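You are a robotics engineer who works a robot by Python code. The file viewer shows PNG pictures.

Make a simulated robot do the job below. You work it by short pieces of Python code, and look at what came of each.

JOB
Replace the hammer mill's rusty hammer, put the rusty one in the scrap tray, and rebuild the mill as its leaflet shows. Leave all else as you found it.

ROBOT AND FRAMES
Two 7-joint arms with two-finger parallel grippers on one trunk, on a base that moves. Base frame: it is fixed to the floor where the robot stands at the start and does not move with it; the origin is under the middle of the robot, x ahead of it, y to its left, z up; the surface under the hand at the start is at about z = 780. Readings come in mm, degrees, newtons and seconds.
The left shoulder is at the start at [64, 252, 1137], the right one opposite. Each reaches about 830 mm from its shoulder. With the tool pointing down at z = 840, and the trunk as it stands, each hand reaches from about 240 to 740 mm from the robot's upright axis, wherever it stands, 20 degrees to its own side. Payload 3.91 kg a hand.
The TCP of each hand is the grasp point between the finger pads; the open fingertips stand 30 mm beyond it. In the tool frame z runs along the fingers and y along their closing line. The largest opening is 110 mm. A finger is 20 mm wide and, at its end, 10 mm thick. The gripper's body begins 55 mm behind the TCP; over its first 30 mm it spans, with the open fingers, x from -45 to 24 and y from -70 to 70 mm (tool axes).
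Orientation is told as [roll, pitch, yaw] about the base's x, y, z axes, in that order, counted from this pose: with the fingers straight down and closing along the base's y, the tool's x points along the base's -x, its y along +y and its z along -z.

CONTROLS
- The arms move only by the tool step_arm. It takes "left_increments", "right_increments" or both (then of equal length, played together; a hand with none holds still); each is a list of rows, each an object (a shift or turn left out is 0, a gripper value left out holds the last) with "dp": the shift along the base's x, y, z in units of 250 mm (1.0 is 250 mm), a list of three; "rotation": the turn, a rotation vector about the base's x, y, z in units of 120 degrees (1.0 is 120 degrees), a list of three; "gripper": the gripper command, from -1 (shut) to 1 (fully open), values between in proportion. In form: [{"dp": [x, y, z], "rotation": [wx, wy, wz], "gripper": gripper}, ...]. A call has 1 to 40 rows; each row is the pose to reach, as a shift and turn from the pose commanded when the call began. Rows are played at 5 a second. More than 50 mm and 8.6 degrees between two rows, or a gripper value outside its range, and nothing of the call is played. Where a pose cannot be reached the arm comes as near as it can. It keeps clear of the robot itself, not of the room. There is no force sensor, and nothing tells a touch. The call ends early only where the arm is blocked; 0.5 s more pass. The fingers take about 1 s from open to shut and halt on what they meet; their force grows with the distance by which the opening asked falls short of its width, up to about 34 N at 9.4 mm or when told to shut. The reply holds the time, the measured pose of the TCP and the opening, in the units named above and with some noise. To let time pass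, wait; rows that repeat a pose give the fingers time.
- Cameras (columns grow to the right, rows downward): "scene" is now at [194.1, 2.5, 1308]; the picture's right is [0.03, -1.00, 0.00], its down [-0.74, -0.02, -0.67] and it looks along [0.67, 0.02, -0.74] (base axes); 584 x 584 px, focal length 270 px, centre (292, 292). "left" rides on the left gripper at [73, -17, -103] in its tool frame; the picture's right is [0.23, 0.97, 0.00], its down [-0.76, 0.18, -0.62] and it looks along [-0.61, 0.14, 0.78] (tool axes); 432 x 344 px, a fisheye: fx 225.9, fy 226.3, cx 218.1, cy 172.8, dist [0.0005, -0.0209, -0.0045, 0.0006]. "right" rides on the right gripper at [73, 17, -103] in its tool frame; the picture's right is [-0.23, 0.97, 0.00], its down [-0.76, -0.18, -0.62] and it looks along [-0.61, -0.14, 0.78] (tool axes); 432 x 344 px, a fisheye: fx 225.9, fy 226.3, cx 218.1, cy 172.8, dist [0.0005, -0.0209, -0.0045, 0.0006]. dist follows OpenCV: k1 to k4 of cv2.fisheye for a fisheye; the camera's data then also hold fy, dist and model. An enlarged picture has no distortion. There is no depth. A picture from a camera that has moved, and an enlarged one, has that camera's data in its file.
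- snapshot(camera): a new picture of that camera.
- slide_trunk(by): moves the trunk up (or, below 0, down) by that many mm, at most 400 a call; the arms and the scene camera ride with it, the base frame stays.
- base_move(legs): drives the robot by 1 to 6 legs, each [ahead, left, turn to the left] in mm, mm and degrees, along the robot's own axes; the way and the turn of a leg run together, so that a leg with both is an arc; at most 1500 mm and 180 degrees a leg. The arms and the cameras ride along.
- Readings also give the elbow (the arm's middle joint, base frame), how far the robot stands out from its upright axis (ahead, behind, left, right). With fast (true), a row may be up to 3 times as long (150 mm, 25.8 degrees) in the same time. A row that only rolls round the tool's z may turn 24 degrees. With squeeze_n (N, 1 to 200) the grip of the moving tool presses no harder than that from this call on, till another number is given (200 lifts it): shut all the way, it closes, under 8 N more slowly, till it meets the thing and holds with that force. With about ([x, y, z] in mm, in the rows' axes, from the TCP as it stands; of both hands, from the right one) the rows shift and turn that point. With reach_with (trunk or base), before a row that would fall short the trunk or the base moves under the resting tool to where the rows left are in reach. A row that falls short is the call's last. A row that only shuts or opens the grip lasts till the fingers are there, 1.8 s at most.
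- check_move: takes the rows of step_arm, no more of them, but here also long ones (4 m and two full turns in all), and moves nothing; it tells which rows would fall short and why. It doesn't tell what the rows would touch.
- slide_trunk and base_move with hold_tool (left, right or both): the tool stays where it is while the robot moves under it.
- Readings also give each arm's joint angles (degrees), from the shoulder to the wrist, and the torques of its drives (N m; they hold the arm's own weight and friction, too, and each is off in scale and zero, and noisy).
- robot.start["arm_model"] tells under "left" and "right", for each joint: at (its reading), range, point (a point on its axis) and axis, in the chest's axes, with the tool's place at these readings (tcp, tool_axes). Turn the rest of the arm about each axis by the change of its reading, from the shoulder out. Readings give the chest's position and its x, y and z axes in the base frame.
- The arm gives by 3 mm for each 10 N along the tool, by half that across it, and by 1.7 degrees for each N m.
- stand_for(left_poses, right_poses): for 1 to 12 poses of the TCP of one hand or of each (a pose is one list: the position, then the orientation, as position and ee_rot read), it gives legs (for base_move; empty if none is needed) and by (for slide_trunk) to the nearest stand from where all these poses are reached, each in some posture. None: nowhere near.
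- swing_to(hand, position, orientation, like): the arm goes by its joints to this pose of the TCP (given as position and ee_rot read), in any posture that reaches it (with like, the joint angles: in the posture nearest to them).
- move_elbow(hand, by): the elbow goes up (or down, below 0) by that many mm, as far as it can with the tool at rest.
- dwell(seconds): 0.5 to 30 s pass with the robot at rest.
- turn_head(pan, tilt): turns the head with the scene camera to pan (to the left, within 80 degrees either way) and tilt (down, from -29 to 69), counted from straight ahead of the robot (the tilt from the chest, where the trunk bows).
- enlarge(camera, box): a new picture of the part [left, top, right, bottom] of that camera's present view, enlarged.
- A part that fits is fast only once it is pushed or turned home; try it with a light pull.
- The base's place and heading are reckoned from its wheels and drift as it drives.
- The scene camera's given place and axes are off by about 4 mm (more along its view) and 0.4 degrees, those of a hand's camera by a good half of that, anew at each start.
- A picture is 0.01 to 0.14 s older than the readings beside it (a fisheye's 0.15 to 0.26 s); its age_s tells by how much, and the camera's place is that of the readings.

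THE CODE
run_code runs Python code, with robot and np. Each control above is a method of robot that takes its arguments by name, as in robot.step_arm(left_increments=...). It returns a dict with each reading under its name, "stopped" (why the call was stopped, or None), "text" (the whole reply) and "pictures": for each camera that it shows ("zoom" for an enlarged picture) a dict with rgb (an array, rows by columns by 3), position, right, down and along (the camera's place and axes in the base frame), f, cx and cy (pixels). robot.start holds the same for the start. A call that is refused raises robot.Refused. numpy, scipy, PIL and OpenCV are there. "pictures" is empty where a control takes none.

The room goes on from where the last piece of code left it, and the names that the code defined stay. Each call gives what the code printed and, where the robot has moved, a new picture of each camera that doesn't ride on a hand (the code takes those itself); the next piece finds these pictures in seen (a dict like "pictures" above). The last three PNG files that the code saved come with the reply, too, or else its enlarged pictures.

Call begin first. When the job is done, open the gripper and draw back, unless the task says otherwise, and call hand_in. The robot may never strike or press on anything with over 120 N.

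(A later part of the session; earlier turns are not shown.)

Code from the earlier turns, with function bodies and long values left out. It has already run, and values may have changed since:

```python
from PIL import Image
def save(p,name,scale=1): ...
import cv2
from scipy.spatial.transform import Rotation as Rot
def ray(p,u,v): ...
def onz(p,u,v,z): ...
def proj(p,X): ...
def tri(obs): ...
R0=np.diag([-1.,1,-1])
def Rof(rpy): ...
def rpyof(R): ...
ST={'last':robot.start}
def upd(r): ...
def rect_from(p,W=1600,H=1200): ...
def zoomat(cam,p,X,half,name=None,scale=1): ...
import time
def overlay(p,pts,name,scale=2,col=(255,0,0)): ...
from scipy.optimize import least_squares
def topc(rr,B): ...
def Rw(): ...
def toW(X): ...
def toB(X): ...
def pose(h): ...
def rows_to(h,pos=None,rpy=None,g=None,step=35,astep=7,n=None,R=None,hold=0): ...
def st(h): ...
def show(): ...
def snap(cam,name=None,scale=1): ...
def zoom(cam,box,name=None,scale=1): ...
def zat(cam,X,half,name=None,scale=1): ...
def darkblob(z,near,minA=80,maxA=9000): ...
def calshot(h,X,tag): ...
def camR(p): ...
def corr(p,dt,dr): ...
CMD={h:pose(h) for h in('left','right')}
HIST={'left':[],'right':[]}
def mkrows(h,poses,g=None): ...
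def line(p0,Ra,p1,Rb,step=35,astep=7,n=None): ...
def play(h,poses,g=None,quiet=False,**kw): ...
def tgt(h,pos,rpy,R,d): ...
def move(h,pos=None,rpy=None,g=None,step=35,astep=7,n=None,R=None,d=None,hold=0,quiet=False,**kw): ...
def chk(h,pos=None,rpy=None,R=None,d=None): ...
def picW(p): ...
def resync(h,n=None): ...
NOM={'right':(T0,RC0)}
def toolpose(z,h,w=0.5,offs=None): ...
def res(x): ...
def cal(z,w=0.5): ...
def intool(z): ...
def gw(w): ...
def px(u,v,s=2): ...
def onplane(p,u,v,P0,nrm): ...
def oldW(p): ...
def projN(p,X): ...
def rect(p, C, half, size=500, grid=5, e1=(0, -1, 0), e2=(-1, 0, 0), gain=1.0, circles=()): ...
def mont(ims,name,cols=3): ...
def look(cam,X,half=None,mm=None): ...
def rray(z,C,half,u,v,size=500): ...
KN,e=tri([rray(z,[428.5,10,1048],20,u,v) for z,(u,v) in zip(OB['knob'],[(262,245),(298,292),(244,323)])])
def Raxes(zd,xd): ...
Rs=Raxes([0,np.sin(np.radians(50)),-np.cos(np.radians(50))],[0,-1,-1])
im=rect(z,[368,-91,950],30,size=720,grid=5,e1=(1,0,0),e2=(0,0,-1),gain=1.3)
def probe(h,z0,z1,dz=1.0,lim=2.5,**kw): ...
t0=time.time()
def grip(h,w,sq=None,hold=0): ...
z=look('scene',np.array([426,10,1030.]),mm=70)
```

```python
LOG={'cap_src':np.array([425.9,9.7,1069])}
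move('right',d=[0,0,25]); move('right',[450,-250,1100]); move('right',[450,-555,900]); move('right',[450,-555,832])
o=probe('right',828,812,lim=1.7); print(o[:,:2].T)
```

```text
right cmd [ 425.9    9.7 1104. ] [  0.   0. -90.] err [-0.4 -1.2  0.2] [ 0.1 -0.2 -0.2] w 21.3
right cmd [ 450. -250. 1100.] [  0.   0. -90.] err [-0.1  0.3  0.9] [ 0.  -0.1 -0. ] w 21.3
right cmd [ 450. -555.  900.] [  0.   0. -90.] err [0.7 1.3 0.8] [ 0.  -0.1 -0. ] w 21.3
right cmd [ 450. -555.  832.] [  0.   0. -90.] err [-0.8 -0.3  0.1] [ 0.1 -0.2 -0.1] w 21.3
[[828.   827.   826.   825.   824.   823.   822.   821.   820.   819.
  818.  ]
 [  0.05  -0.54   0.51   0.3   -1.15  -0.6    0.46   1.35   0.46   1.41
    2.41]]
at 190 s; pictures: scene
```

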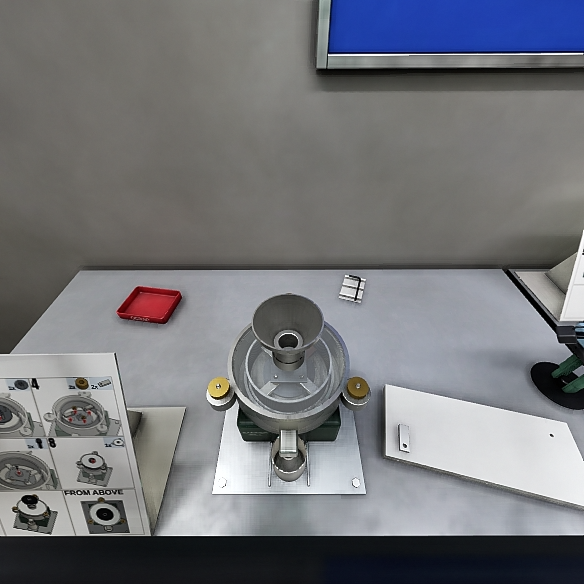

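```python
move('right',[450,-555,820]); LOG['cap_dst']=CMD['right'][0].copy()
grip('right',45,hold=1); move('right',d=[0,0,60]); 
move('right',[450,-300,1100],g=1); move('right',[426,10,1100])
def fitcirc(z,C,r,band=2.0,sign=0,a0=0,a1=360,fixr=False,it=3,chan=None,dbg=None):
    # edge search along radii in the plane z=C[2]; sign +1: brighter outward, -1: darker outward, 0 either
    g=z['rgb'].astype(np.float32); g=g.mean(2) if chan is None else g@np.array(chan,np.float32)
    g=cv2.GaussianBlur(g,(0,0),0.8); C=np.array(C,float).copy()
    for k in range(it):
        an=np.radians(np.arange(a0,a1,3.)); b=band if k==0 else max(band/2,0.5); rr=np.linspace(r-b,r+b,61)
        X=C+np.stack([np.cos(an)[:,None]*rr,np.sin(an)[:,None]*rr,np.zeros((len(an),61))],-1)
        uv=projN(z,X).astype(np.float32); I=cv2.remap(g,uv[...,0],uv[...,1],cv2.INTER_LINEAR,borderValue=np.nan)
        D=np.gradient(I,axis=1); D=np.abs(D) if sign==0 else D*sign; D=np.nan_to_num(D)
        j=D.argmax(1); w=D.max(1); ok=(w>0.25*np.percentile(w,60))&(j>0)&(j<60)
        P=C[:2]+np.c_[np.cos(an),np.sin(an)]*rr[j][:,None]; P=P[ok]
        f=(lambda x:np.linalg.norm(P-x[:2],axis=1)-(r if fixr else x[2]))
        s=least_squares(f,np.r_[C[:2],r],loss='cauchy',f_scale=0.15); C[:2]=s.x[:2]
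        if not fixr: r=s.x[2]
    return C,r,float(np.mean(np.abs(s.fun)<0.25)*ok.mean())
zs=[];ims=[]
for yaw in(-90,-180,0):
    if yaw==0: move('right',rpy=[0,0,-90],quiet=True)
    move('right',rpy=[0,0,yaw]); upd(robot.dwell(seconds=0.5)); z=look('right',np.array([426,10,1033.]),mm=60); zs.append(z); ims.append(rect(z,[426,10,1033],60,grid=10,circles=[49.5])); print(fitcirc(z,[426,10,1033],49.5))
mont(ims,'a.png')
```

```text
right cmd [ 450. -555.  820.] [  0.   0. -90.] err [1.1 1.6 0.9] [ 0.   0.  -0.1] w 21.3
right width 44.8 err [ 1.08  1.71  0.8   0.    0.   -0.1 ]
right cmd [ 450. -555.  880.] [  0.   0. -90.] err [0.3 0.7 1.1] [ 0.   0.  -0.1] w 44.8
right cmd [ 450. -300. 1100.] [  0.   0. -90.] err [0.5 0.2 0.4] [-0.  -0.2 -0.2] w 110.1
right cmd [ 426.   10. 1100.] [  0.   0. -90.] err [-0.8  0.3  0.7] [-0.1 -0.2 -0.2] w 110.1
right cmd [ 426.   10. 1100.] [  0.   0. -90.] err [-1.2  0.4  0.9] [-0.  -0.2 -0.2] w 110.1
(array([ 425.29,    9.35, 1033.  ]), np.float64(49.43680023614229), 0.65)
right cmd [ 426.   10. 1100.] [  0.   0. 180.] err [ 1.1  0.6 -0.4] [-0.   0.1  0. ] w 110.1
(array([ 426.21,    9.81, 1033.  ]), np.float64(49.58908340817143), 0.49999999999999994)
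right cmd [ 426.   10. 1100.] [-0.  0. -0.] err [-0.2 -0.2  1. ] [ 0.1 -0.1 -0.1] w 110.1
(array([ 425.69,    9.65, 1033.  ]), np.float64(49.442856464702515), 0.7666666666666667)
at 208 s; pictures: scene, a.png
```

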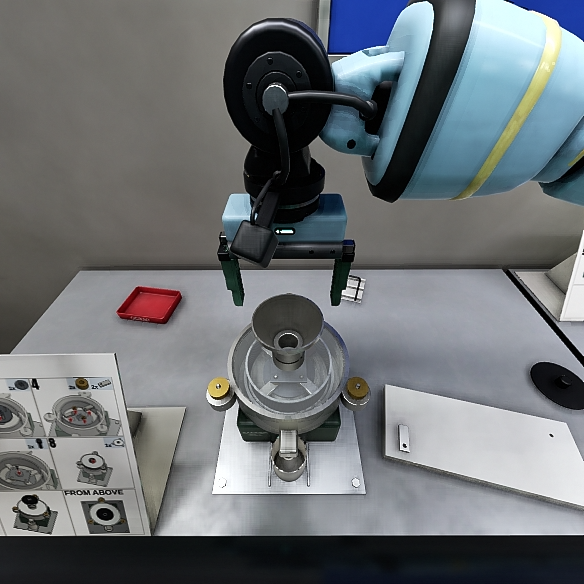

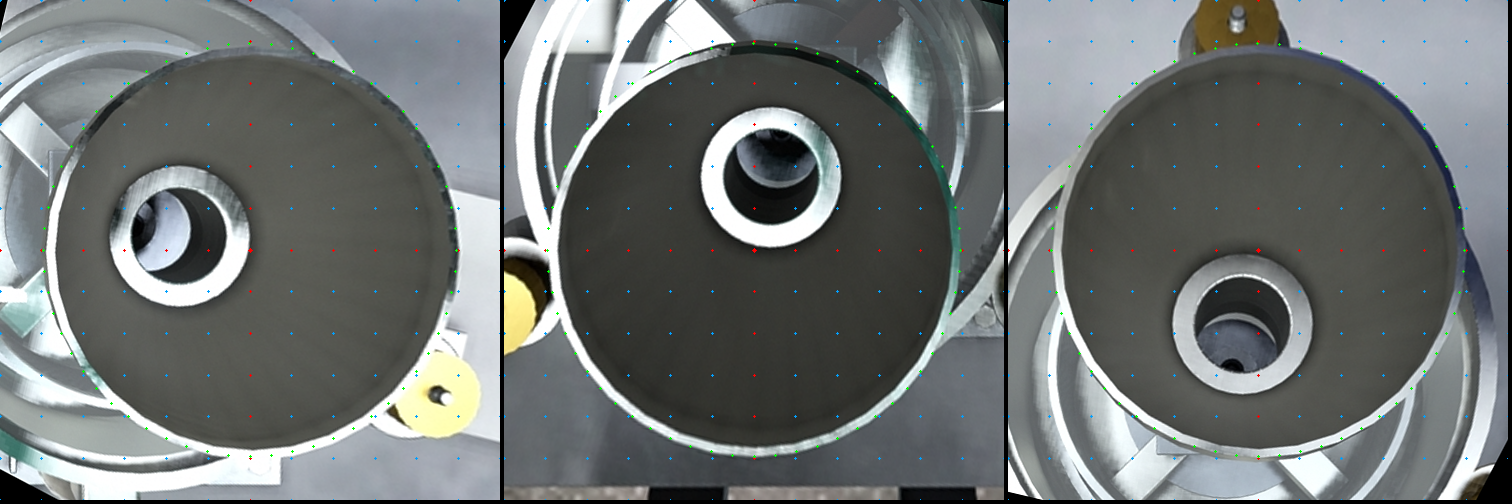

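```python
MC=np.array([425.8,9.6,0])
move('right',[425.8,9.6,1080],[0,0,-90]); move('right',[425.8,9.6,1047],step=15)
grip('right',0,25,hold=2); LOG['hop_src']=CMD['right'][0].copy()
for dz in(2,3,5): move('right',d=[0,0,dz])
z=look('scene',np.array([426,10,990.]),mm=70); save(z,'b.png')
```

```text
right cmd [ 425.8    9.6 1080. ] [  0.   0. -90.] err [1.3 0.4 0.2] [-0.1  0.1 -0.1] w 110.1
right cmd [ 425.8    9.6 1047. ] [  0.   0. -90.] err [ 1.7  0.5 -0.4] [-0.2  0.2  0.2] w 110.1
right width 101.5 err [ 1.41  0.54 -0.6  -0.2   0.2   0.2 ]
right cmd [ 425.8    9.6 1049. ] [  0.   0. -90.] err [ 1.4  0.5 -2.6] [-0.2  0.2  0.2] w 101.5
right cmd [ 425.8    9.6 1052. ] [  0.   0. -90.] err [0.6 1.3 0.3] [-0.2  0.2  0.2] w 101.5
right cmd [ 425.8    9.6 1057. ] [  0.   0. -90.] err [ 1.  -0.   0.2] [-0.2  0.3  0.2] w 101.5
at 214 s; pictures: scene, b.png
```

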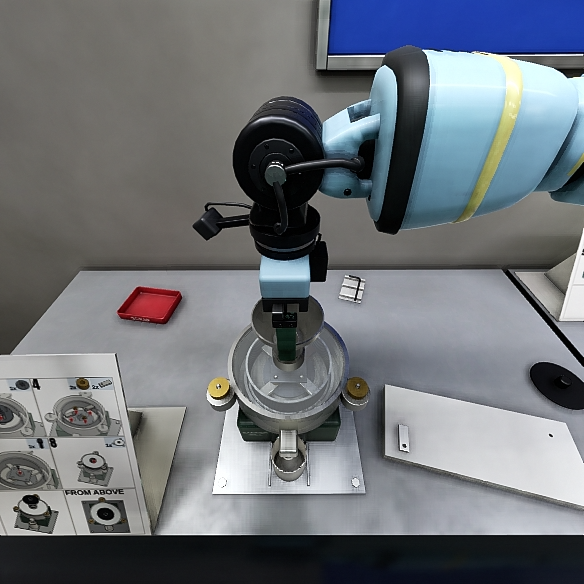

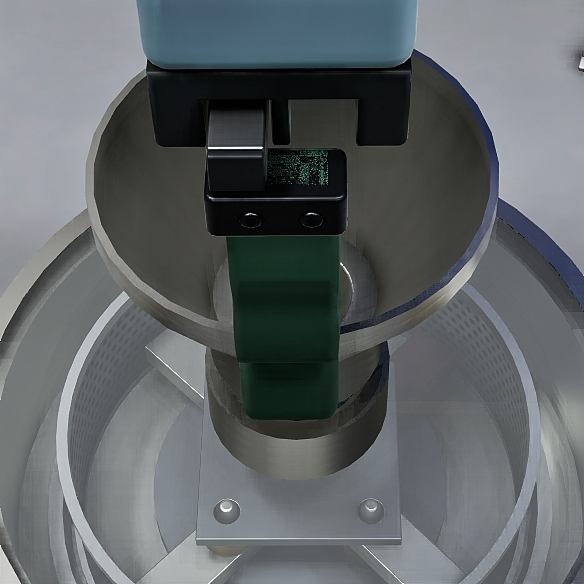

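```python
move('right',d=[0,0,15],step=8); move('right',d=[0,0,25],step=15)
z=look('scene',np.array([426,10,1010.]),mm=90); save(z,'a.png')
move('right',[480,-260,1097]); z=look('scene',np.array([480,-260,1030.]),mm=80); save(z,'b.png')
```

```text
right cmd [ 425.8    9.6 1072. ] [  0.   0. -90.] err [-0.5  0.1 -0.7] [-0.2  0.2  0.3] w 101.5
right cmd [ 425.8    9.6 1097. ] [  0.   0. -90.] err [-0.1  1.5  0.7] [-0.2  0.2  0.2] w 101.5
right cmd [ 480. -260. 1097.] [  0.   0. -90.] err [2.4 0.5 1. ] [-0.2  0.2  0.3] w 101.5
at 218 s; pictures: scene, a.png, b.png
```

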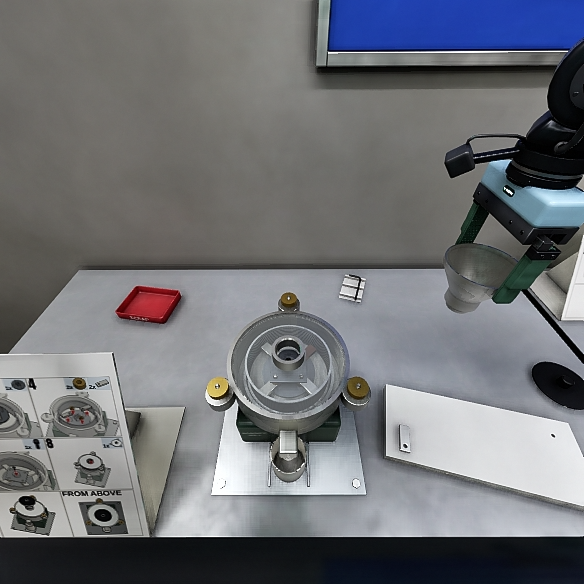

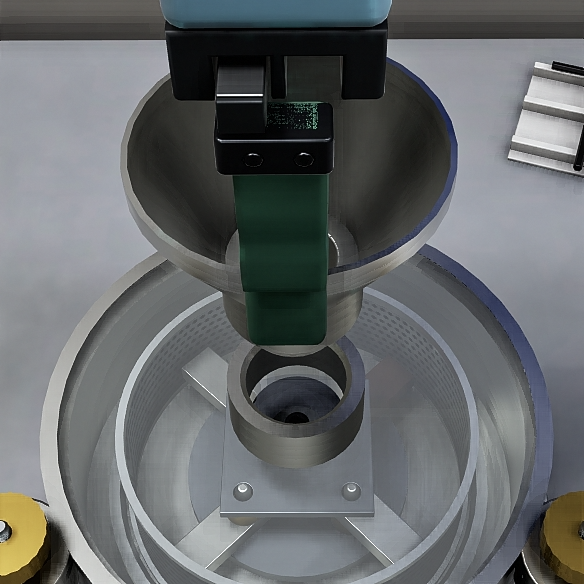

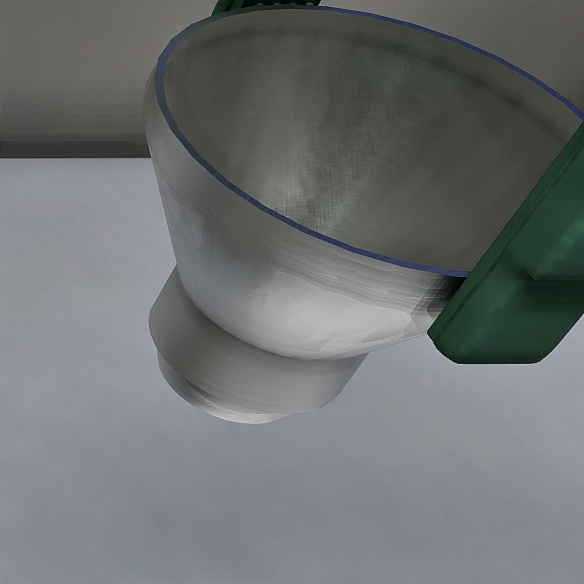

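```python
move('right',[590,-490,1000]); move('right',[590,-490,900])
o=probe('right',894,872,lim=1.8); print(o[:,:2].T); show()
```

```text
right cmd [ 590. -490. 1000.] [  0.   0. -90.] err [-0.3 -0.8 -1. ] [ 0.1  0.1 -0.2] w 101.5
right cmd [ 590. -490.  900.] [  0.   0. -90.] err [-0.7  2.4 -0.9] [ 0.1  0.1 -0.2] w 101.5
[[894.   893.   892.   891.   890.   889.   888.   887.   886.   885.
  884.   883.   882.   881.   880.   879.   878.  ]
 [ -0.19   0.51  -0.04   0.61  -0.44   0.21  -0.44  -0.74   0.11   0.61
   -0.39  -0.49   0.21   0.61   0.6    1.51   2.63]]
t 229.8 chest [  42.3     3.91 1150.5 ]
  left [ 226.   347.7 1134.9] [-0.2 -0.1 20.7] w 110.1 q [151.2, 86.7, -76.6, 142.8, 132.7, -115.1, 86.9] elb [  94.59  586.69 1173.9 ]
  right [ 590.7 -489.7  881. ] [ -0.1   0.  -90.3] w 101.5 q [115.9, 52.4, -104.3, 59.8, -82.8, 77.4, -83.0] elb [ 290.86 -495.02 1130.8 ]
at 230 s; pictures: scene
```

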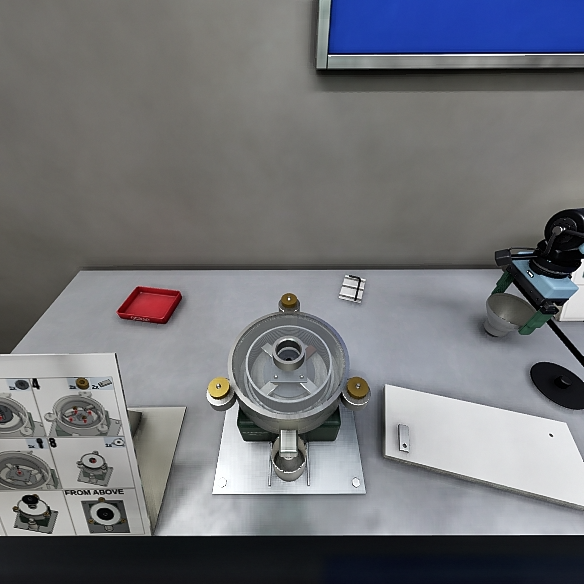

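```python
move('right',[590,-490,880.3]); LOG['hop_dst']=CMD['right'][0].copy()
grip('right',110,hold=2); move('right',d=[0,0,30],step=10); move('right',d=[0,0,60])
z=look('right',np.array([590,-490,866.]),mm=60); print(fitcirc(z,[590,-490,866.5],49.5))
move('right',[450,-250,1030],g=gw(60))
def measure(h,X,r,yaws,pos,band=2.0,mm=None,half=None,sign=0,chan=None,gain=1,fixr=False,name='a.png',a0=0,a1=360,keep=None):
    obs=[];ims=[]
    for yw in yaws:
        goyaw(h,pos,yw); upd(robot.dwell(seconds=0.5)); z=look(h,np.array(X,float),mm=mm or r*1.5)
        C,rr,q=fitcirc(z,X,r,band,sign,a0,a1,fixr,chan=chan); print('  ',yw,C,round(rr,2),round(q,2)); obs.append((z,*proj(z,C)))
        ims.append(rect(z,C,half or r*1.5,size=400,circles=[rr],gain=gain))
        if keep is not None: keep.append(z)
    if name: mont(ims,name,4)
    if len(obs)>1:
        P,e=tri(obs); print('tri',P,e); return P
    return C
def yawof(h,ref=None):
    # unwrapped yaw of a downward tool, from joint 7
    y=rpyof(CMD[h][1])[2]; q7=ST['last'][h+'_joint angles'][6]
    guess=(-120-q7) if h=='right' else (90-q7+20)
    return y+360*np.round((guess-y)/360)
def goyaw(h,pos,yaw,g=None,quiet=True,astep=None,**kw):
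    y0=yawof(h); p0=CMD[h][0]; p1=p0 if pos is None else np.array(pos,float); dist=np.linalg.norm(p1-p0)
    a=astep or (20 if dist<1e-6 else 7)
    n=max(1,int(np.ceil(abs(yaw-y0)/a)),int(np.ceil(dist/35)))
    ps=line(p0,Rot.from_euler('z',-y0,degrees=True).as_matrix()@CMD[h][1],p1,R0,n=n)
    ps=[(p,Rot.from_euler('z',y0+(yaw-y0)*(i+1)/n,degrees=True).as_matrix()@R) for i,(p,R) in enumerate(ps)]
    return play(h,ps,g,quiet,**kw)
NUT=[None]*3
NUT[0]=measure('right',[368,-91,952],15,[-90,-210,30],[368,-91,1010],band=3,chan=(1,0,-1),sign=-1)
```

```text
right cmd [ 590.  -490.   880.3] [  0.   0. -90.] err [0.7 0.1 0.8] [ 0.2  0.1 -0.3] w 101.5
right width 110.0 err [-1.19  0.94  0.1   0.2   0.1  -0.3 ]
right cmd [ 590.  -490.   910.3] [  0.   0. -90.] err [1.5 0.9 0.7] [ 0.2  0.1 -0.3] w 110.0
right cmd [ 590.  -490.   970.3] [  0.   0. -90.] err [-0.3 -0.1 -0.7] [ 0.2 -0.  -0.3] w 110.0
(array([ 590.07, -489.79,  866.5 ]), np.float64(47.51336057313786), 0.9833333333333333)
right cmd [ 450. -250. 1030.] [  0.   0. -90.] err [1.9 0.3 0.5] [-0.2  0.1 -0. ] w 59.9
   -90 [367.52 -91.43 952.  ] 14.88 0.98
   -210 [367.84 -90.8  952.  ] 14.83 0.67
   30 [367.91 -90.92 952.  ] 14.89 0.92
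tri [367.76 -91.03 952.51] [0.23, 0.26, 0.09]
at 245 s; pictures: scene, a.png
```

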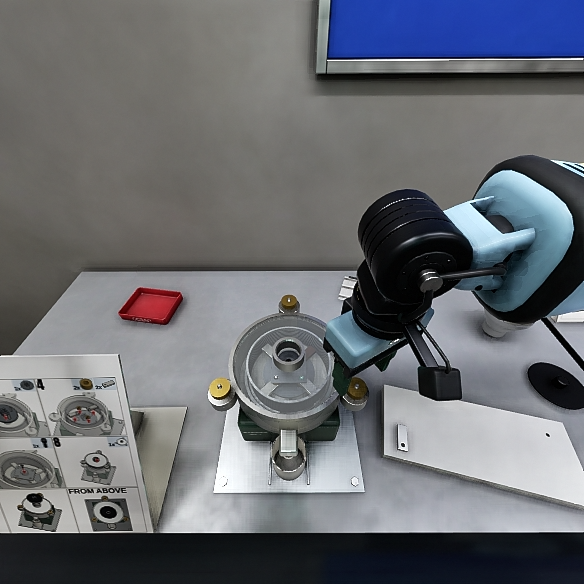

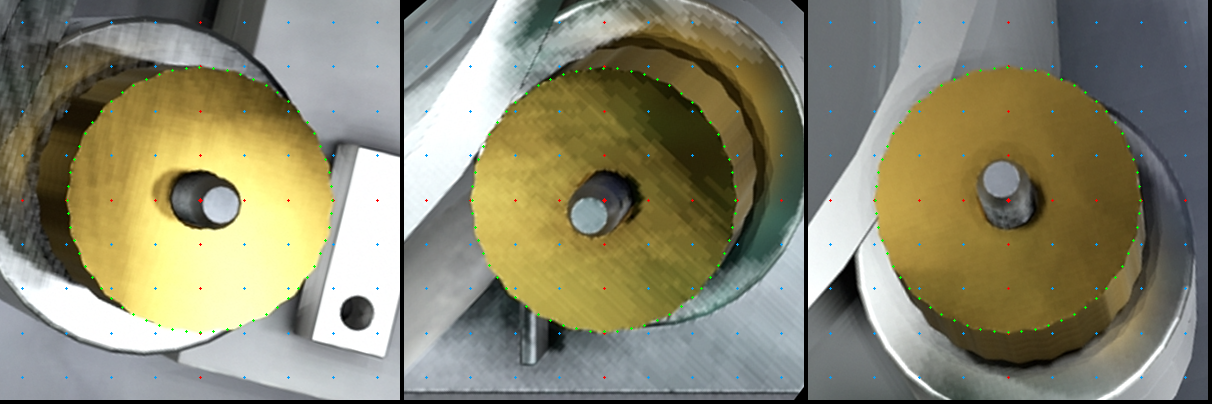

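```python
goyaw('right',[542,10,1020],-90)
NUT[1]=measure('right',[542,10,952.5],15,[-90,-210,0],[542,10,1010],band=3,chan=(1,0,-1),sign=-1,name='a.png'); show()
goyaw('right',[420,60,1020],-90)
chk('right',[368,110,1010])
```

```text
-90 [542.01  10.06 952.5 ] 14.81 0.91
   -210 [542.03   9.43 952.5 ] 14.77 0.94
   0 [541.52   9.77 952.5 ] 14.8 1.0
tri [541.85   9.69 951.76] [0.08, 0.09, 0.0]
t 255.5 chest [  44.89    4.34 1154.1 ]
  left [ 226.3  347.4 1135.1] [-0.1 -0.1 20.7] w 110.1 q [146.3, 86.9, -72.5, 143.1, 132.1, -114.9, 86.9] elb [  95.57  587.86 1177.9 ]
  right [ 543.1   10.  1008.8] [ 0.1 -0.1  0. ] w 59.9 q [124.1, 7.1, -92.6, 73.6, -81.8, 90.7, -113.6] elb [ 393.33 -261.74 1190.2 ]
every row is in reach
at 258 s; pictures: scene, a.png
```

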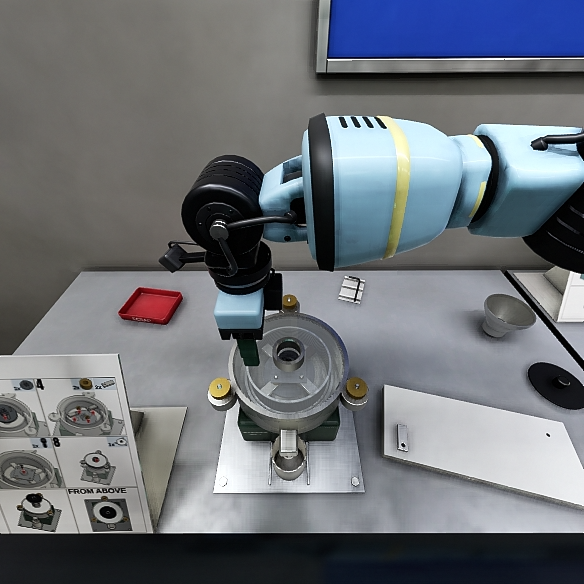

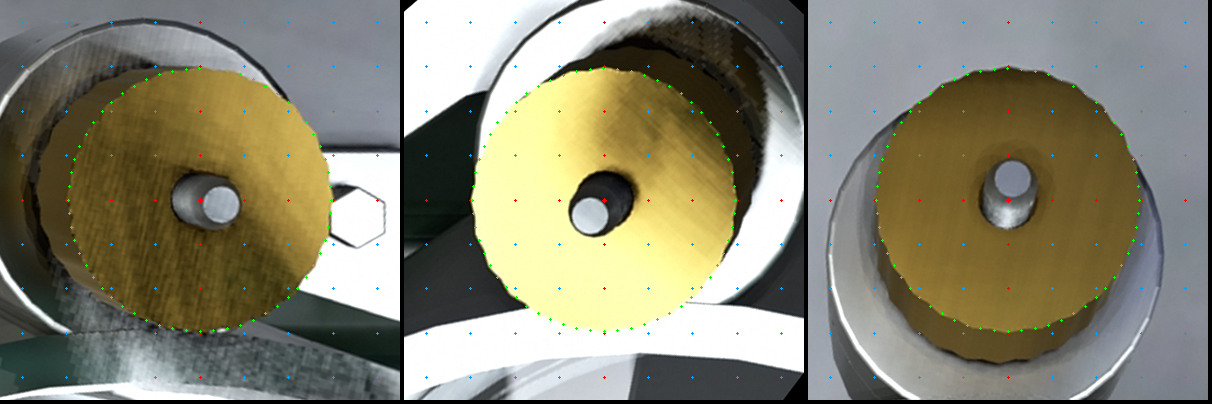

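```python
goyaw('right',[420,60,1020],-90); upd(robot.dwell(seconds=0.5))
p,R=CMD['right']
zs1=look('scene',p+R@np.array([60,10,-100]),mm=90)
im=rect(zs1,p+R@np.array([75,17,-107])*np.array([1,1,1]),70,size=700,grid=10,e1=(0,-1,0),e2=(0,0,-1),gain=1.5); Image.fromarray(im).save('a.png')
LC=np.array([367,220,1044.])
zs2=look('scene',LC); goyaw('right',[380,90,1100],-180); upd(robot.dwell(seconds=0.5)); zh=look('right',LC)
mont([zs2['rgb'],zh['rgb']],'b.png')
```

```text
at 263 s; pictures: scene, a.png, b.png
```

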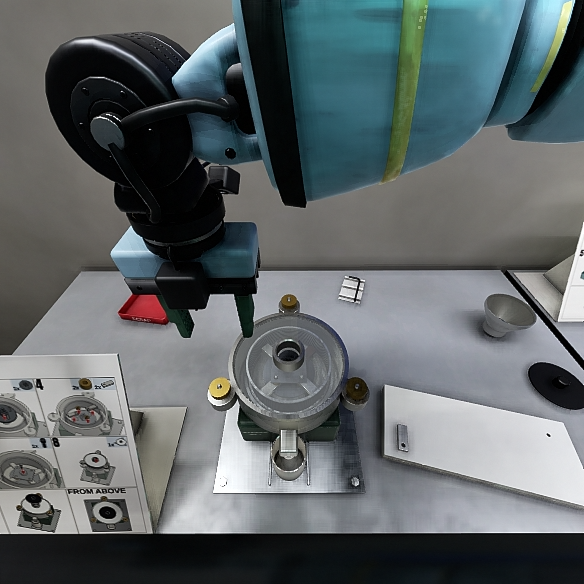

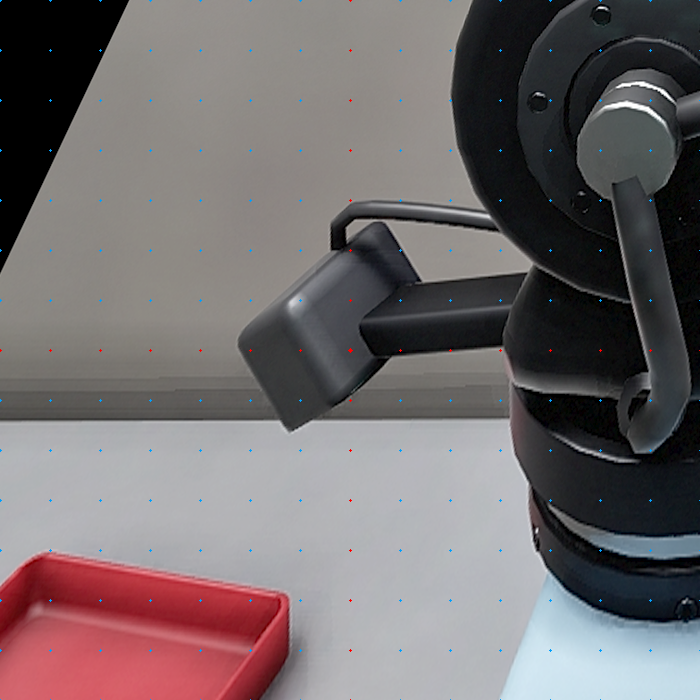

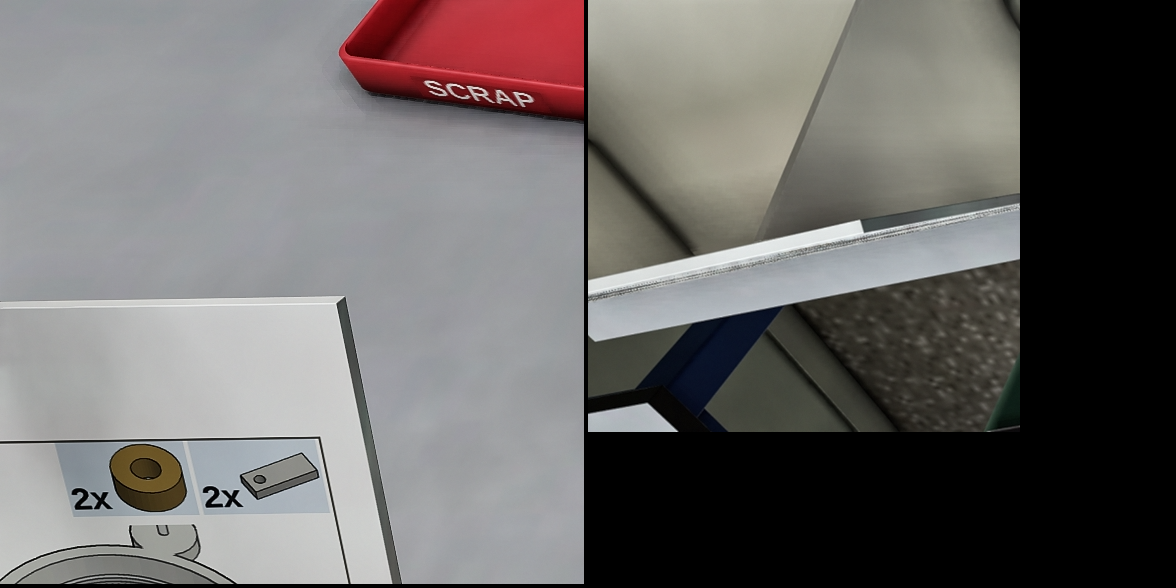

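```python
print(tri([(zs2,345,296),(zh,274,220)]))
goyaw('right',[368,110,1010],-180)
NUT[2]=measure('right',[368,110,952.5],15,[-210,-90,20],[368,110,1010],band=3,chan=(1,0,-1),sign=-1,name='a.png'); show()
NUT=np.array(NUT); print(NUT.mean(0),[np.linalg.norm((n-NUT.mean(0))[:2]) for n in NUT])
```

```text
(array([ 366.95,  211.21, 1044.65]), [1.54, 1.54])
   -210 [368.   109.97 952.5 ] 14.8 0.92
   -90 [367.74 110.53 952.5 ] 14.79 0.64
   20 [367.67 110.01 952.5 ] 14.79 0.82
tri [367.8  110.15 951.95] [0.02, 0.17, 0.16]
t 269.5 chest [  41.85    4.29 1158.5 ]
  left [ 226.4  347.4 1135. ] [-0.1 -0.1 20.7] w 110.1 q [145.4, 87.5, -73.5, 143.7, 131.0, -114.2, 86.3] elb [  91.8   585.57 1178.9 ]
  right [ 368.9  110.6 1010.6] [ 0.2  0.  19.9] w 59.9 q [124.7, -3.4, -90.3, 95.4, -80.7, 88.0, -101.3] elb [ 387.67 -199.39 1204.7 ]
[425.8    9.6  952.07] [np.float64(116.1726147593097), np.float64(116.05014403094317), np.float64(116.07951681947381)]
at 269 s; pictures: scene, a.png
```

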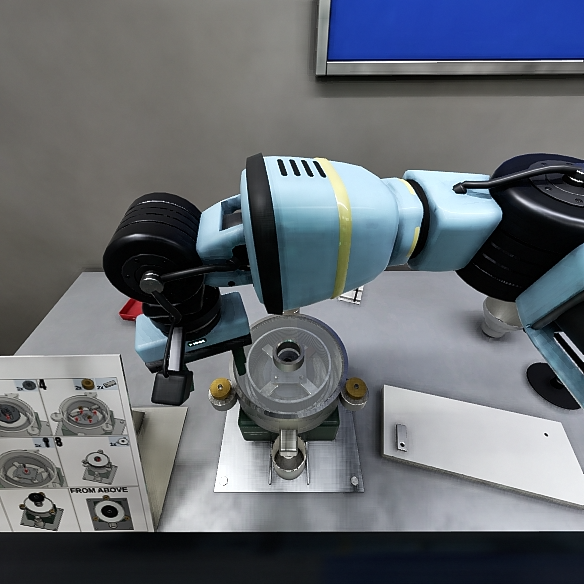

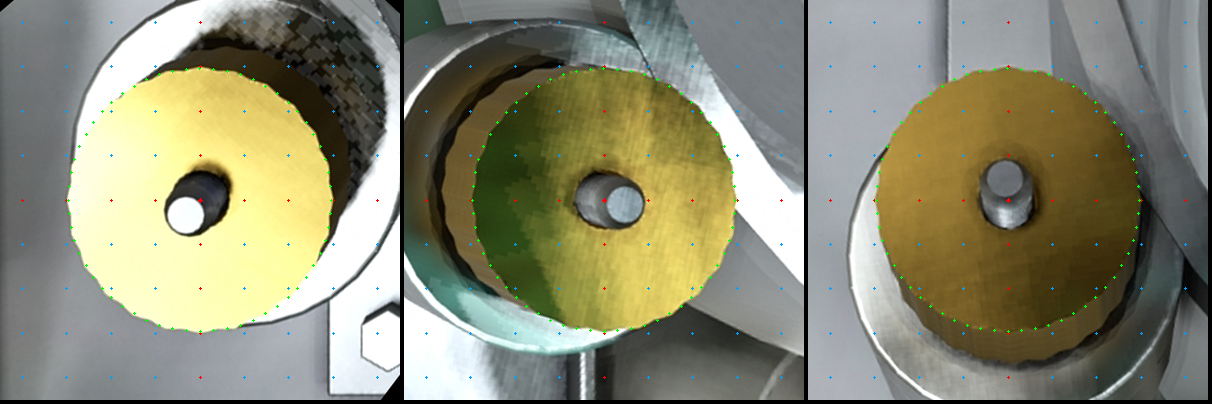

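```python
NUT[:,2]=952.0
goyaw('right',[380,-20,1015],-60)
goyaw('right',[*NUT[0][:2],1010],-120); print(ST['last']['right_joint angles'])
goyaw('right',None,-275,g=gw(42)); print(ST['last']['right_joint angles'])
move('right',[*NUT[0][:2],971.3],step=15)
grip('right',0,200,hold=2)
for k in range(10):
    r=goyaw('right',None,yawof('right')+3); print(round(yawof('right'),1),r.get('err'),r['right_joint torques'][-1],r['right_width'])
    if r['bad']: break
save(look('right',NUT[0],mm=25),'a.png')
```

```text
[134.8, 31.0, -100.3, 125.0, -76.7, 80.8, 31.8]
[164.3, 18.3, -130.8, 125.0, -56.4, 51.9, 172.7]
right cmd [367.76 -91.03 971.3 ] [ 0.  0. 85.] err [0.9 1.5 0.9] [-0.  -0.1 -0. ] w 41.8
right width 28.6 err [ 0.31  1.51  1.3  -0.01 -0.1  -0.  ]
-272.0 [ 0.31  1.51  1.3  -0.1   0.1  -0.6 ] -0.11 28.6
-269.0 [ 0.31  1.51  1.3  -0.    0.1  -0.3 ] -0.04 28.6
-266.0 [ 0.31  1.51  1.3  -0.09 -0.11 -0.4 ] -0.12 28.6
-263.0 [ 0.41  1.55  1.3  -0.1  -0.01 -0.3 ] -0.04 28.6
-260.0 [ 0.41  1.55  1.3  -0.1  -0.02 -0.5 ] -0.07 28.6
-257.0 [ 0.31  1.51  1.3  -0.2  -0.04 -0.4 ] -0.04 28.6
-254.0 [ 0.35  1.42  1.3   0.1   0.03 -0.2 ] -0.03 28.6
-251.0 [ 0.35  1.42  1.3   0.    0.   -0.2 ] -0.07 28.6
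-248.0 [ 0.44  1.45  1.3  -0.09 -0.04 -0.3 ] 0.19 28.6
-245.0 [ 0.44  1.45  1.3   0.    0.   -0.3 ] -0.01 28.6
at 284 s; pictures: scene, a.png
```

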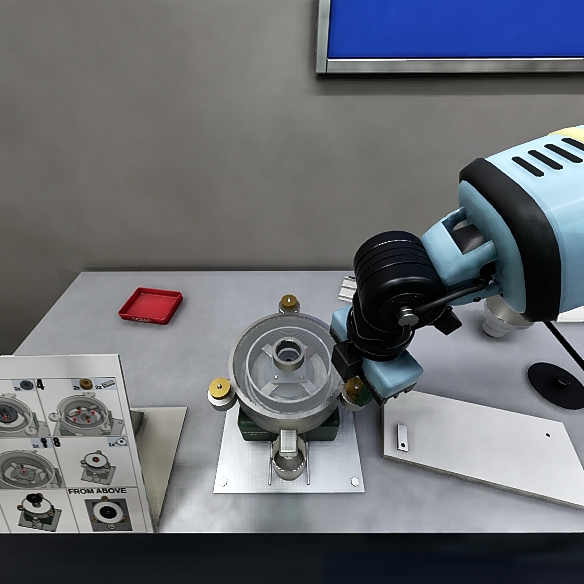

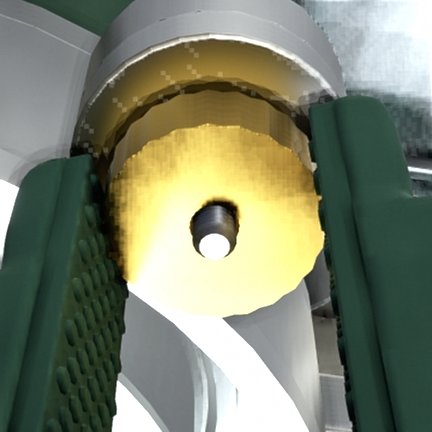

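```python
def spin(h,dyaw,dz=0,a=20,g=None,**kw):
    p0,Ra=CMD[h]; n=max(1,int(np.ceil(abs(dyaw)/a)))
    ps=[(p0+np.array([0,0,dz*i/n]),Rot.from_euler('z',dyaw*i/n,degrees=True).as_matrix()@Ra) for i in range(1,n+1)]
    H0=list(HIST[h]); r=play(h,ps,g,True,**kw); HIST[h]=H0 if not r['bad'] else []; return r
def qgrip(h,w,sq=None,hold=0):
    kw={} if sq is None else {'squeeze_n':sq}
    H0=list(HIST[h]); r=play(h,[CMD[h]]*(1+hold),-1 if w<=0 else gw(w),quiet=True,**kw); HIST[h]=H0; return r
def nutz(xy,z0,h='right',ret=False):
    z=look(h,np.array([*xy[:2],z0]),mm=22); C,rr,q=fitcirc(z,[*xy[:2],z0],14.85,3,-1,chan=(1,0,-1))
    o,d=ray(z,*proj(z,C)); t=((np.array(xy[:2])-o[:2])@d[:2])/(d[:2]@d[:2]); P=o+d*t
    return (P[2],rr,q,z) if ret else (round(P[2],2),round(rr,2),round(q,2))
t0=time.time(); TURN=30.
try:
    r=spin('right',300,300/360); TURN+=300
except robot.Refused as e: print('ref',e)
print(r['err'],r['right_joint angles'],time.time()-t0)
qgrip('right',42); print(nutz(NUT[0],953))
for k in range(3):
    spin('right',-300); qgrip('right',0); r=spin('right',300,300/360); TURN+=300; qgrip('right',42); print(TURN/360,r['err'],nutz(NUT[0],952+TURN/360),time.time()-t0)
save(look('right',NUT[0]+[0,0,3],mm=25),'a.png')
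```

```text
[-1.17  0.92 -0.43  0.08 -0.06  0.  ] [130.5, 30.7, -103.3, 125.7, -82.6, 78.1, -142.1] 6.019550085067749
(np.float64(952.26), np.float64(14.77), 0.8)
1.75 [-1.11  1.05 -0.77  0.11 -0.2  -0.1 ] (np.float64(953.34), np.float64(14.8), 0.81) 22.67912006378174
2.5833333333333335 [-0.96  0.25  0.2  -0.14 -0.02 -0.2 ] (np.float64(954.4), np.float64(14.79), 0.81) 34.0967173576355
3.4166666666666665 [ 0.15  0.72 -0.33 -0.06 -0.08 -0.  ] (np.float64(955.52), np.float64(14.82), 0.8) 44.07157516479492
at 312 s; pictures: scene, a.png
```

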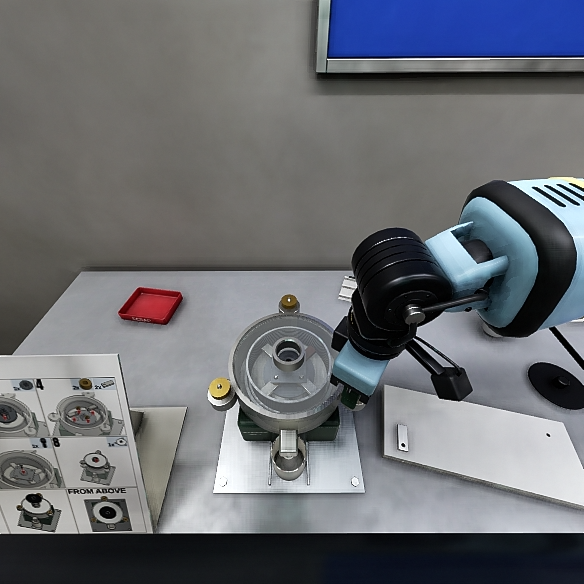

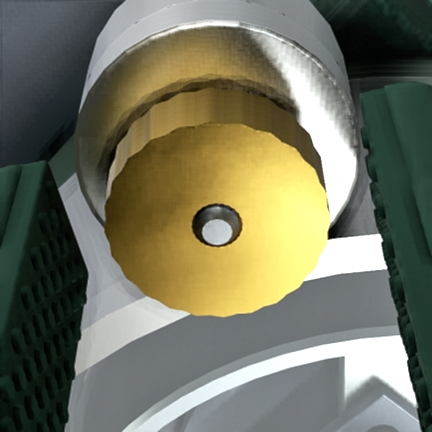

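```python
PITCH=1.27
def zerr(h):
    s=snap(h); pz=0.5*(s['state'][h][0][2]+(s['position']-s['state'][h][1]@NOM[h][0])[2]); return pz-CMD[h][0][2]
def pulltest(h,d=2.5):
    H0=list(HIST[h]); p0=pose(h)[0]; move(h,d=[0,0,d],quiet=True); e=zerr(h); dp=pose(h)[0][2]-p0[2]; HIST[h]=H0
    return e,dp
def unscrew(i,ztop,n,y0,y1,tmax=250):
    t0=time.time(); xy=NUT[i][:2]
    for k in range(n):
        spin('right',y0-yawof('right'),dz=ztop+19.3-CMD['right'][0][2]); qgrip('right',0)
        r=spin('right',y1-y0,(y1-y0)/360*PITCH); ztop+=(y1-y0)/360*PITCH
        if r['bad']: return ztop,'bad'
        e,dp=pulltest('right')
        if e>-1.2 and dp>0.8:
            e2,dp2=pulltest('right',2.0)
            if e2>-1.6: print('free?',ztop,e,dp,e2,dp2); return ztop,'free'
            move('right',d=[0,0,-2],quiet=True); HIST['right'].pop()
        move('right',d=[0,0,-2.5],quiet=True); HIST['right'].pop()
        qgrip('right',42); m=nutz(xy,ztop); print(round(ztop,2),'pull',round(e,1),round(dp,1),'seen',*m,r['err'][:3])
        if m[2]>0.5 and abs(m[0]-ztop)<3: ztop=0.5*(ztop+m[0])
        else: return ztop,'unsure'
        if time.time()-t0>tmax: break
    return ztop,'more'
zt,stt=unscrew(0,955.9,12,-245,55); print(zt,stt)
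save(look('scene',NUT[0]+[0,0,5]),'a.png')
```

```text
956.96 pull -1.4 1.6 seen 956.39 14.7 0.81 [-0.7   0.44 -0.16]
957.73 pull -1.1 0.8 seen 956.48 14.6 0.8 [0.94 0.25 0.47]
free? 958.1645833333333 -0.003810145026477585 1.3999999999999773 -0.7538101450264776 1.2000000000000455
958.1645833333333 free
at 339 s; pictures: scene, a.png
```

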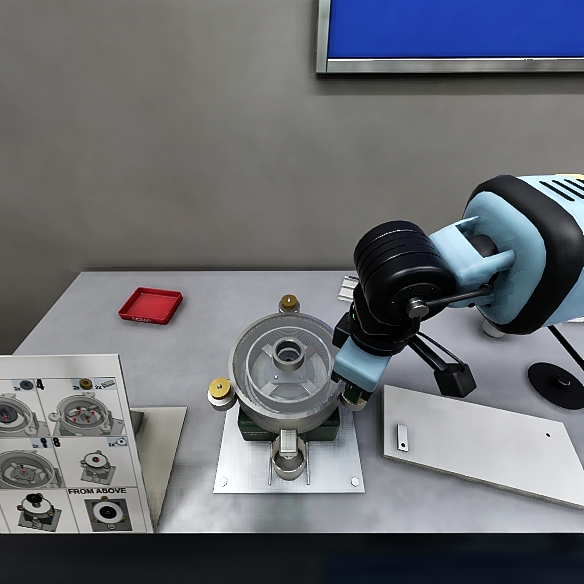

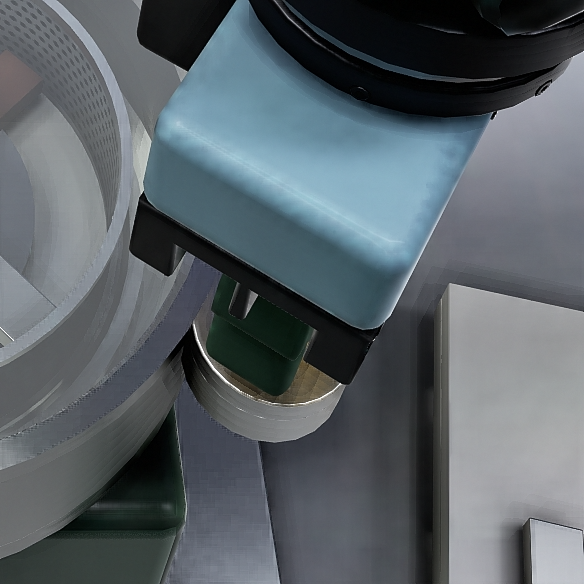

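```python
for k in range(4):
    print(pulltest('right',4))
move('right',d=[0,0,12]); z=look('right',CMD['right'][0]+[0,0,-28],mm=28); save(z,'a.png')
zt_=intool(z); print(fitcirc(cal(z),CMD['right'][0]+[0,0,-20.5],14.85,3,-1,chan=(1,0,-1)),CMD['right'][0])
```

```text
(np.float64(-0.740237111575766), np.float64(5.0))
(np.float64(-0.7538101450264776), np.float64(3.5))
(np.float64(-0.20381014502652306), np.float64(4.0))
(np.float64(-0.10381014502661401), np.float64(4.199999999999932))
right cmd [ 367.76  -91.03 1009.96] [ 0.  0. 55.] err [ 0.3  1.4 -0.8] [ 0.2 -0.  -0.4] w 28.5
(array([367.74, -90.62, 989.46]), np.float64(14.914948118446297), 0.5083333333333333) [ 367.76  -91.03 1009.96]
at 342 s; pictures: scene, a.png
```

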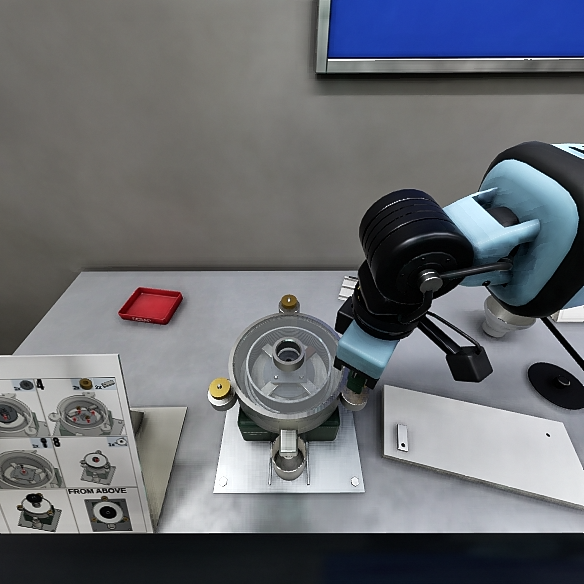

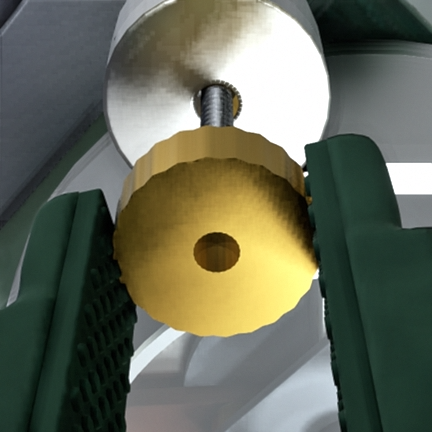

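```python
def bp(s,t): return np.array([316,-155.])+s*np.array([-0.23,-0.973])+t*np.array([0.973,-0.23])
SLOT=[bp(135,32),bp(190,32),bp(245,32)]
def setdown(h,xy,zc,yaw,wopen,up=40,zstart=None):
    goyaw(h,[*xy,zc+45],yaw); move(h,[*xy,zc+4],quiet=True,step=20)
    o=probe(h,zc+2,zc-6,lim=1.6); print(o[:,:2].T)
    zt=o[-1,0]+o[-1,1]-0.4; move(h,[*xy,zt],quiet=True); HIST[h].pop(); P=CMD[h][0].copy()
    qgrip(h,wopen,hold=1); move(h,d=[0,0,up],quiet=True); return P
goyaw('right',[330,-250,1000],-20)
LOG['nut0']=setdown('right',SLOT[0],840.6,-20,42); print(LOG['nut0'],nutz(SLOT[0],820))
goyaw('right',[450,-150,1020],-60); goyaw('right',[*NUT[1][:2],1010],-120); print(ST['last']['right_joint angles'])
```

```text
[[842.6  841.6  840.6  839.6  838.6 ]
 [ -0.1   -0.04  -0.14   0.81   1.87]]
[ 316.09 -293.72  840.07] (np.float64(819.48), np.float64(16.47), 0.33)
[135.7, 5.0, -108.6, 73.7, -66.7, 80.3, 3.4]
at 356 s; pictures: scene, 634_zoom.png
```

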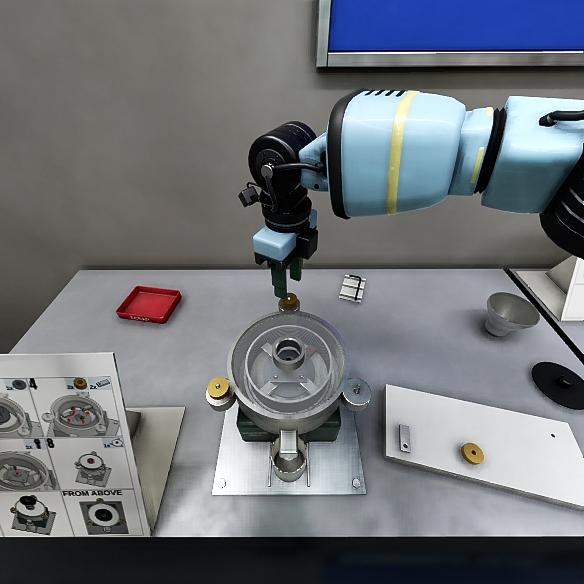

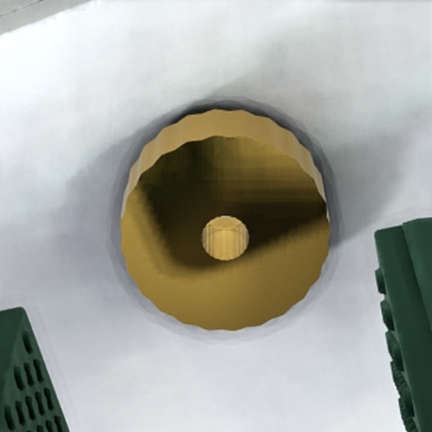

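```python
goyaw('right',None,-268,g=gw(42)); move('right',[*NUT[1][:2],971.3],step=15); print(nutz(NUT[1],952))
zt,stt=unscrew(1,952.0,8,-268,32); print(zt,stt)
save(look('right',CMD['right'][0]+[0,0,-25],mm=28),'a.png')
```

```text
right cmd [541.85   9.69 971.3 ] [ 0.  0. 92.] err [1.1 0.4 0.2] [ 0.3 -0.1  0.1] w 42.1
(np.float64(952.27), np.float64(14.87), 0.9)
953.06 pull -3.1 0.0 seen 951.48 14.64 0.99 [1.44 0.83 0.14]
953.33 pull -2.8 0.0 seen 952.74 14.77 0.98 [-1.   -0.08 -0.33]
954.09 pull -4.0 0.0 seen 953.58 14.73 0.98 [ 0.55  0.01 -1.89]
954.89 pull -3.3 0.0 seen 955.16 14.88 0.99 [ 0.02  0.68 -0.89]
956.09 pull -1.4 1.5 seen 956.1 14.79 0.97 [ 0.17 -0.75 -0.09]
free? 957.1510937499999 -0.41699681392549337 3.300000000000068 0.03300318607443842 3.0
957.1510937499999 free
at 411 s; pictures: scene, a.png
```

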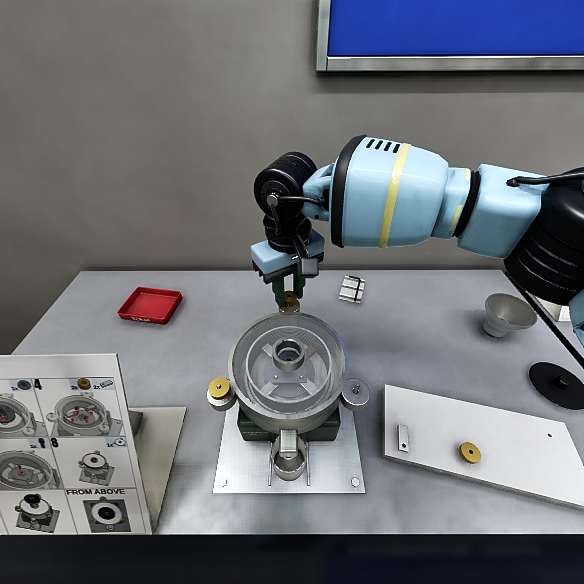

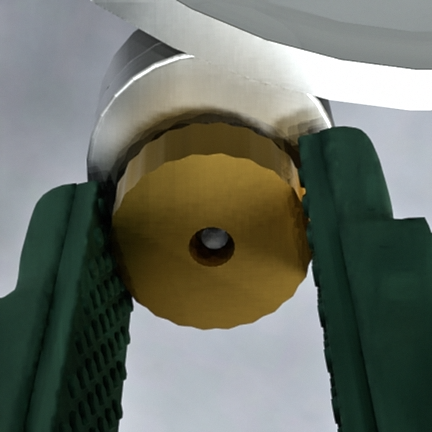

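```python
for k in range(3): print(pulltest('right',5))
move('right',d=[0,0,20]); goyaw('right',[400,-250,1015],-20)
LOG['nut1']=setdown('right',SLOT[1],840.2,-20,42); print(LOG['nut1'])
goyaw('right',[380,-200,1020],-60); goyaw('right',[*NUT[2][:2],1015],-120); print(ST['last']['right_joint angles'])
```

```text
(np.float64(-0.11699681392553885), np.float64(4.2999999999999545))
(np.float64(-0.9169968139256071), np.float64(3.7999999999999545))
(np.float64(0.13300318607446115), np.float64(6.600000000000023))
right cmd [ 541.85    9.69 1015.95] [ 0.  0. 32.] err [ 0.3  0.9 -1. ] [ 0.   0.1 -0. ] w 29.0
[[842.2  841.2  840.2  839.2  838.2  837.2 ]
 [  0.19   1.04   0.19   0.15   1.1    2.1 ]]
[ 303.44 -347.23  838.9 ]
[139.7, -4.8, -100.5, 95.1, -67.1, 76.4, 35.4]
at 428 s; pictures: scene
```

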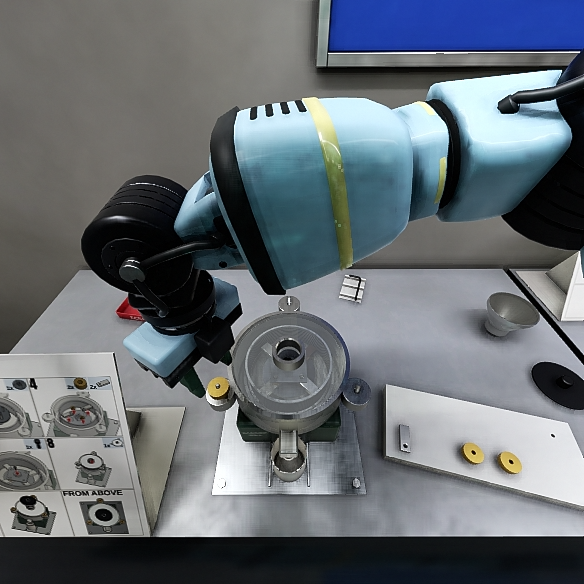

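```python
goyaw('right',None,-236,g=gw(42)); move('right',[*NUT[2][:2],971.8],step=15); print(nutz(NUT[2],952))
zt,stt=unscrew(2,952.5,8,-236,64); print(zt,stt)
save(look('right',CMD['right'][0]+[0,0,-25],mm=28),'a.png')
```

```text
right cmd [367.8  110.15 971.8 ] [  0.   0. 124.] err [0.6 0.  0.5] [ 0.2 -0.1  0.1] w 41.7
(np.float64(951.96), np.float64(14.99), 0.99)
953.56 pull -2.9 0.0 seen 953.31 14.75 0.79 [-0.36  0.76 -0.16]
954.49 pull -3.5 0.0 seen 953.14 14.68 0.78 [ 0.46  0.82 -1.29]
954.87 pull -2.8 0.1 seen 953.89 14.78 0.78 [-0.37 -0.82 -0.97]
955.44 pull -2.8 0.5 seen 955.03 14.84 0.79 [-0.33 -0.6  -1.04]
free? 956.2936458333332 -0.16681796296700213 1.5 -0.6948916765898048 2.1000000000000227
956.2936458333332 free
at 473 s; pictures: scene, a.png
```

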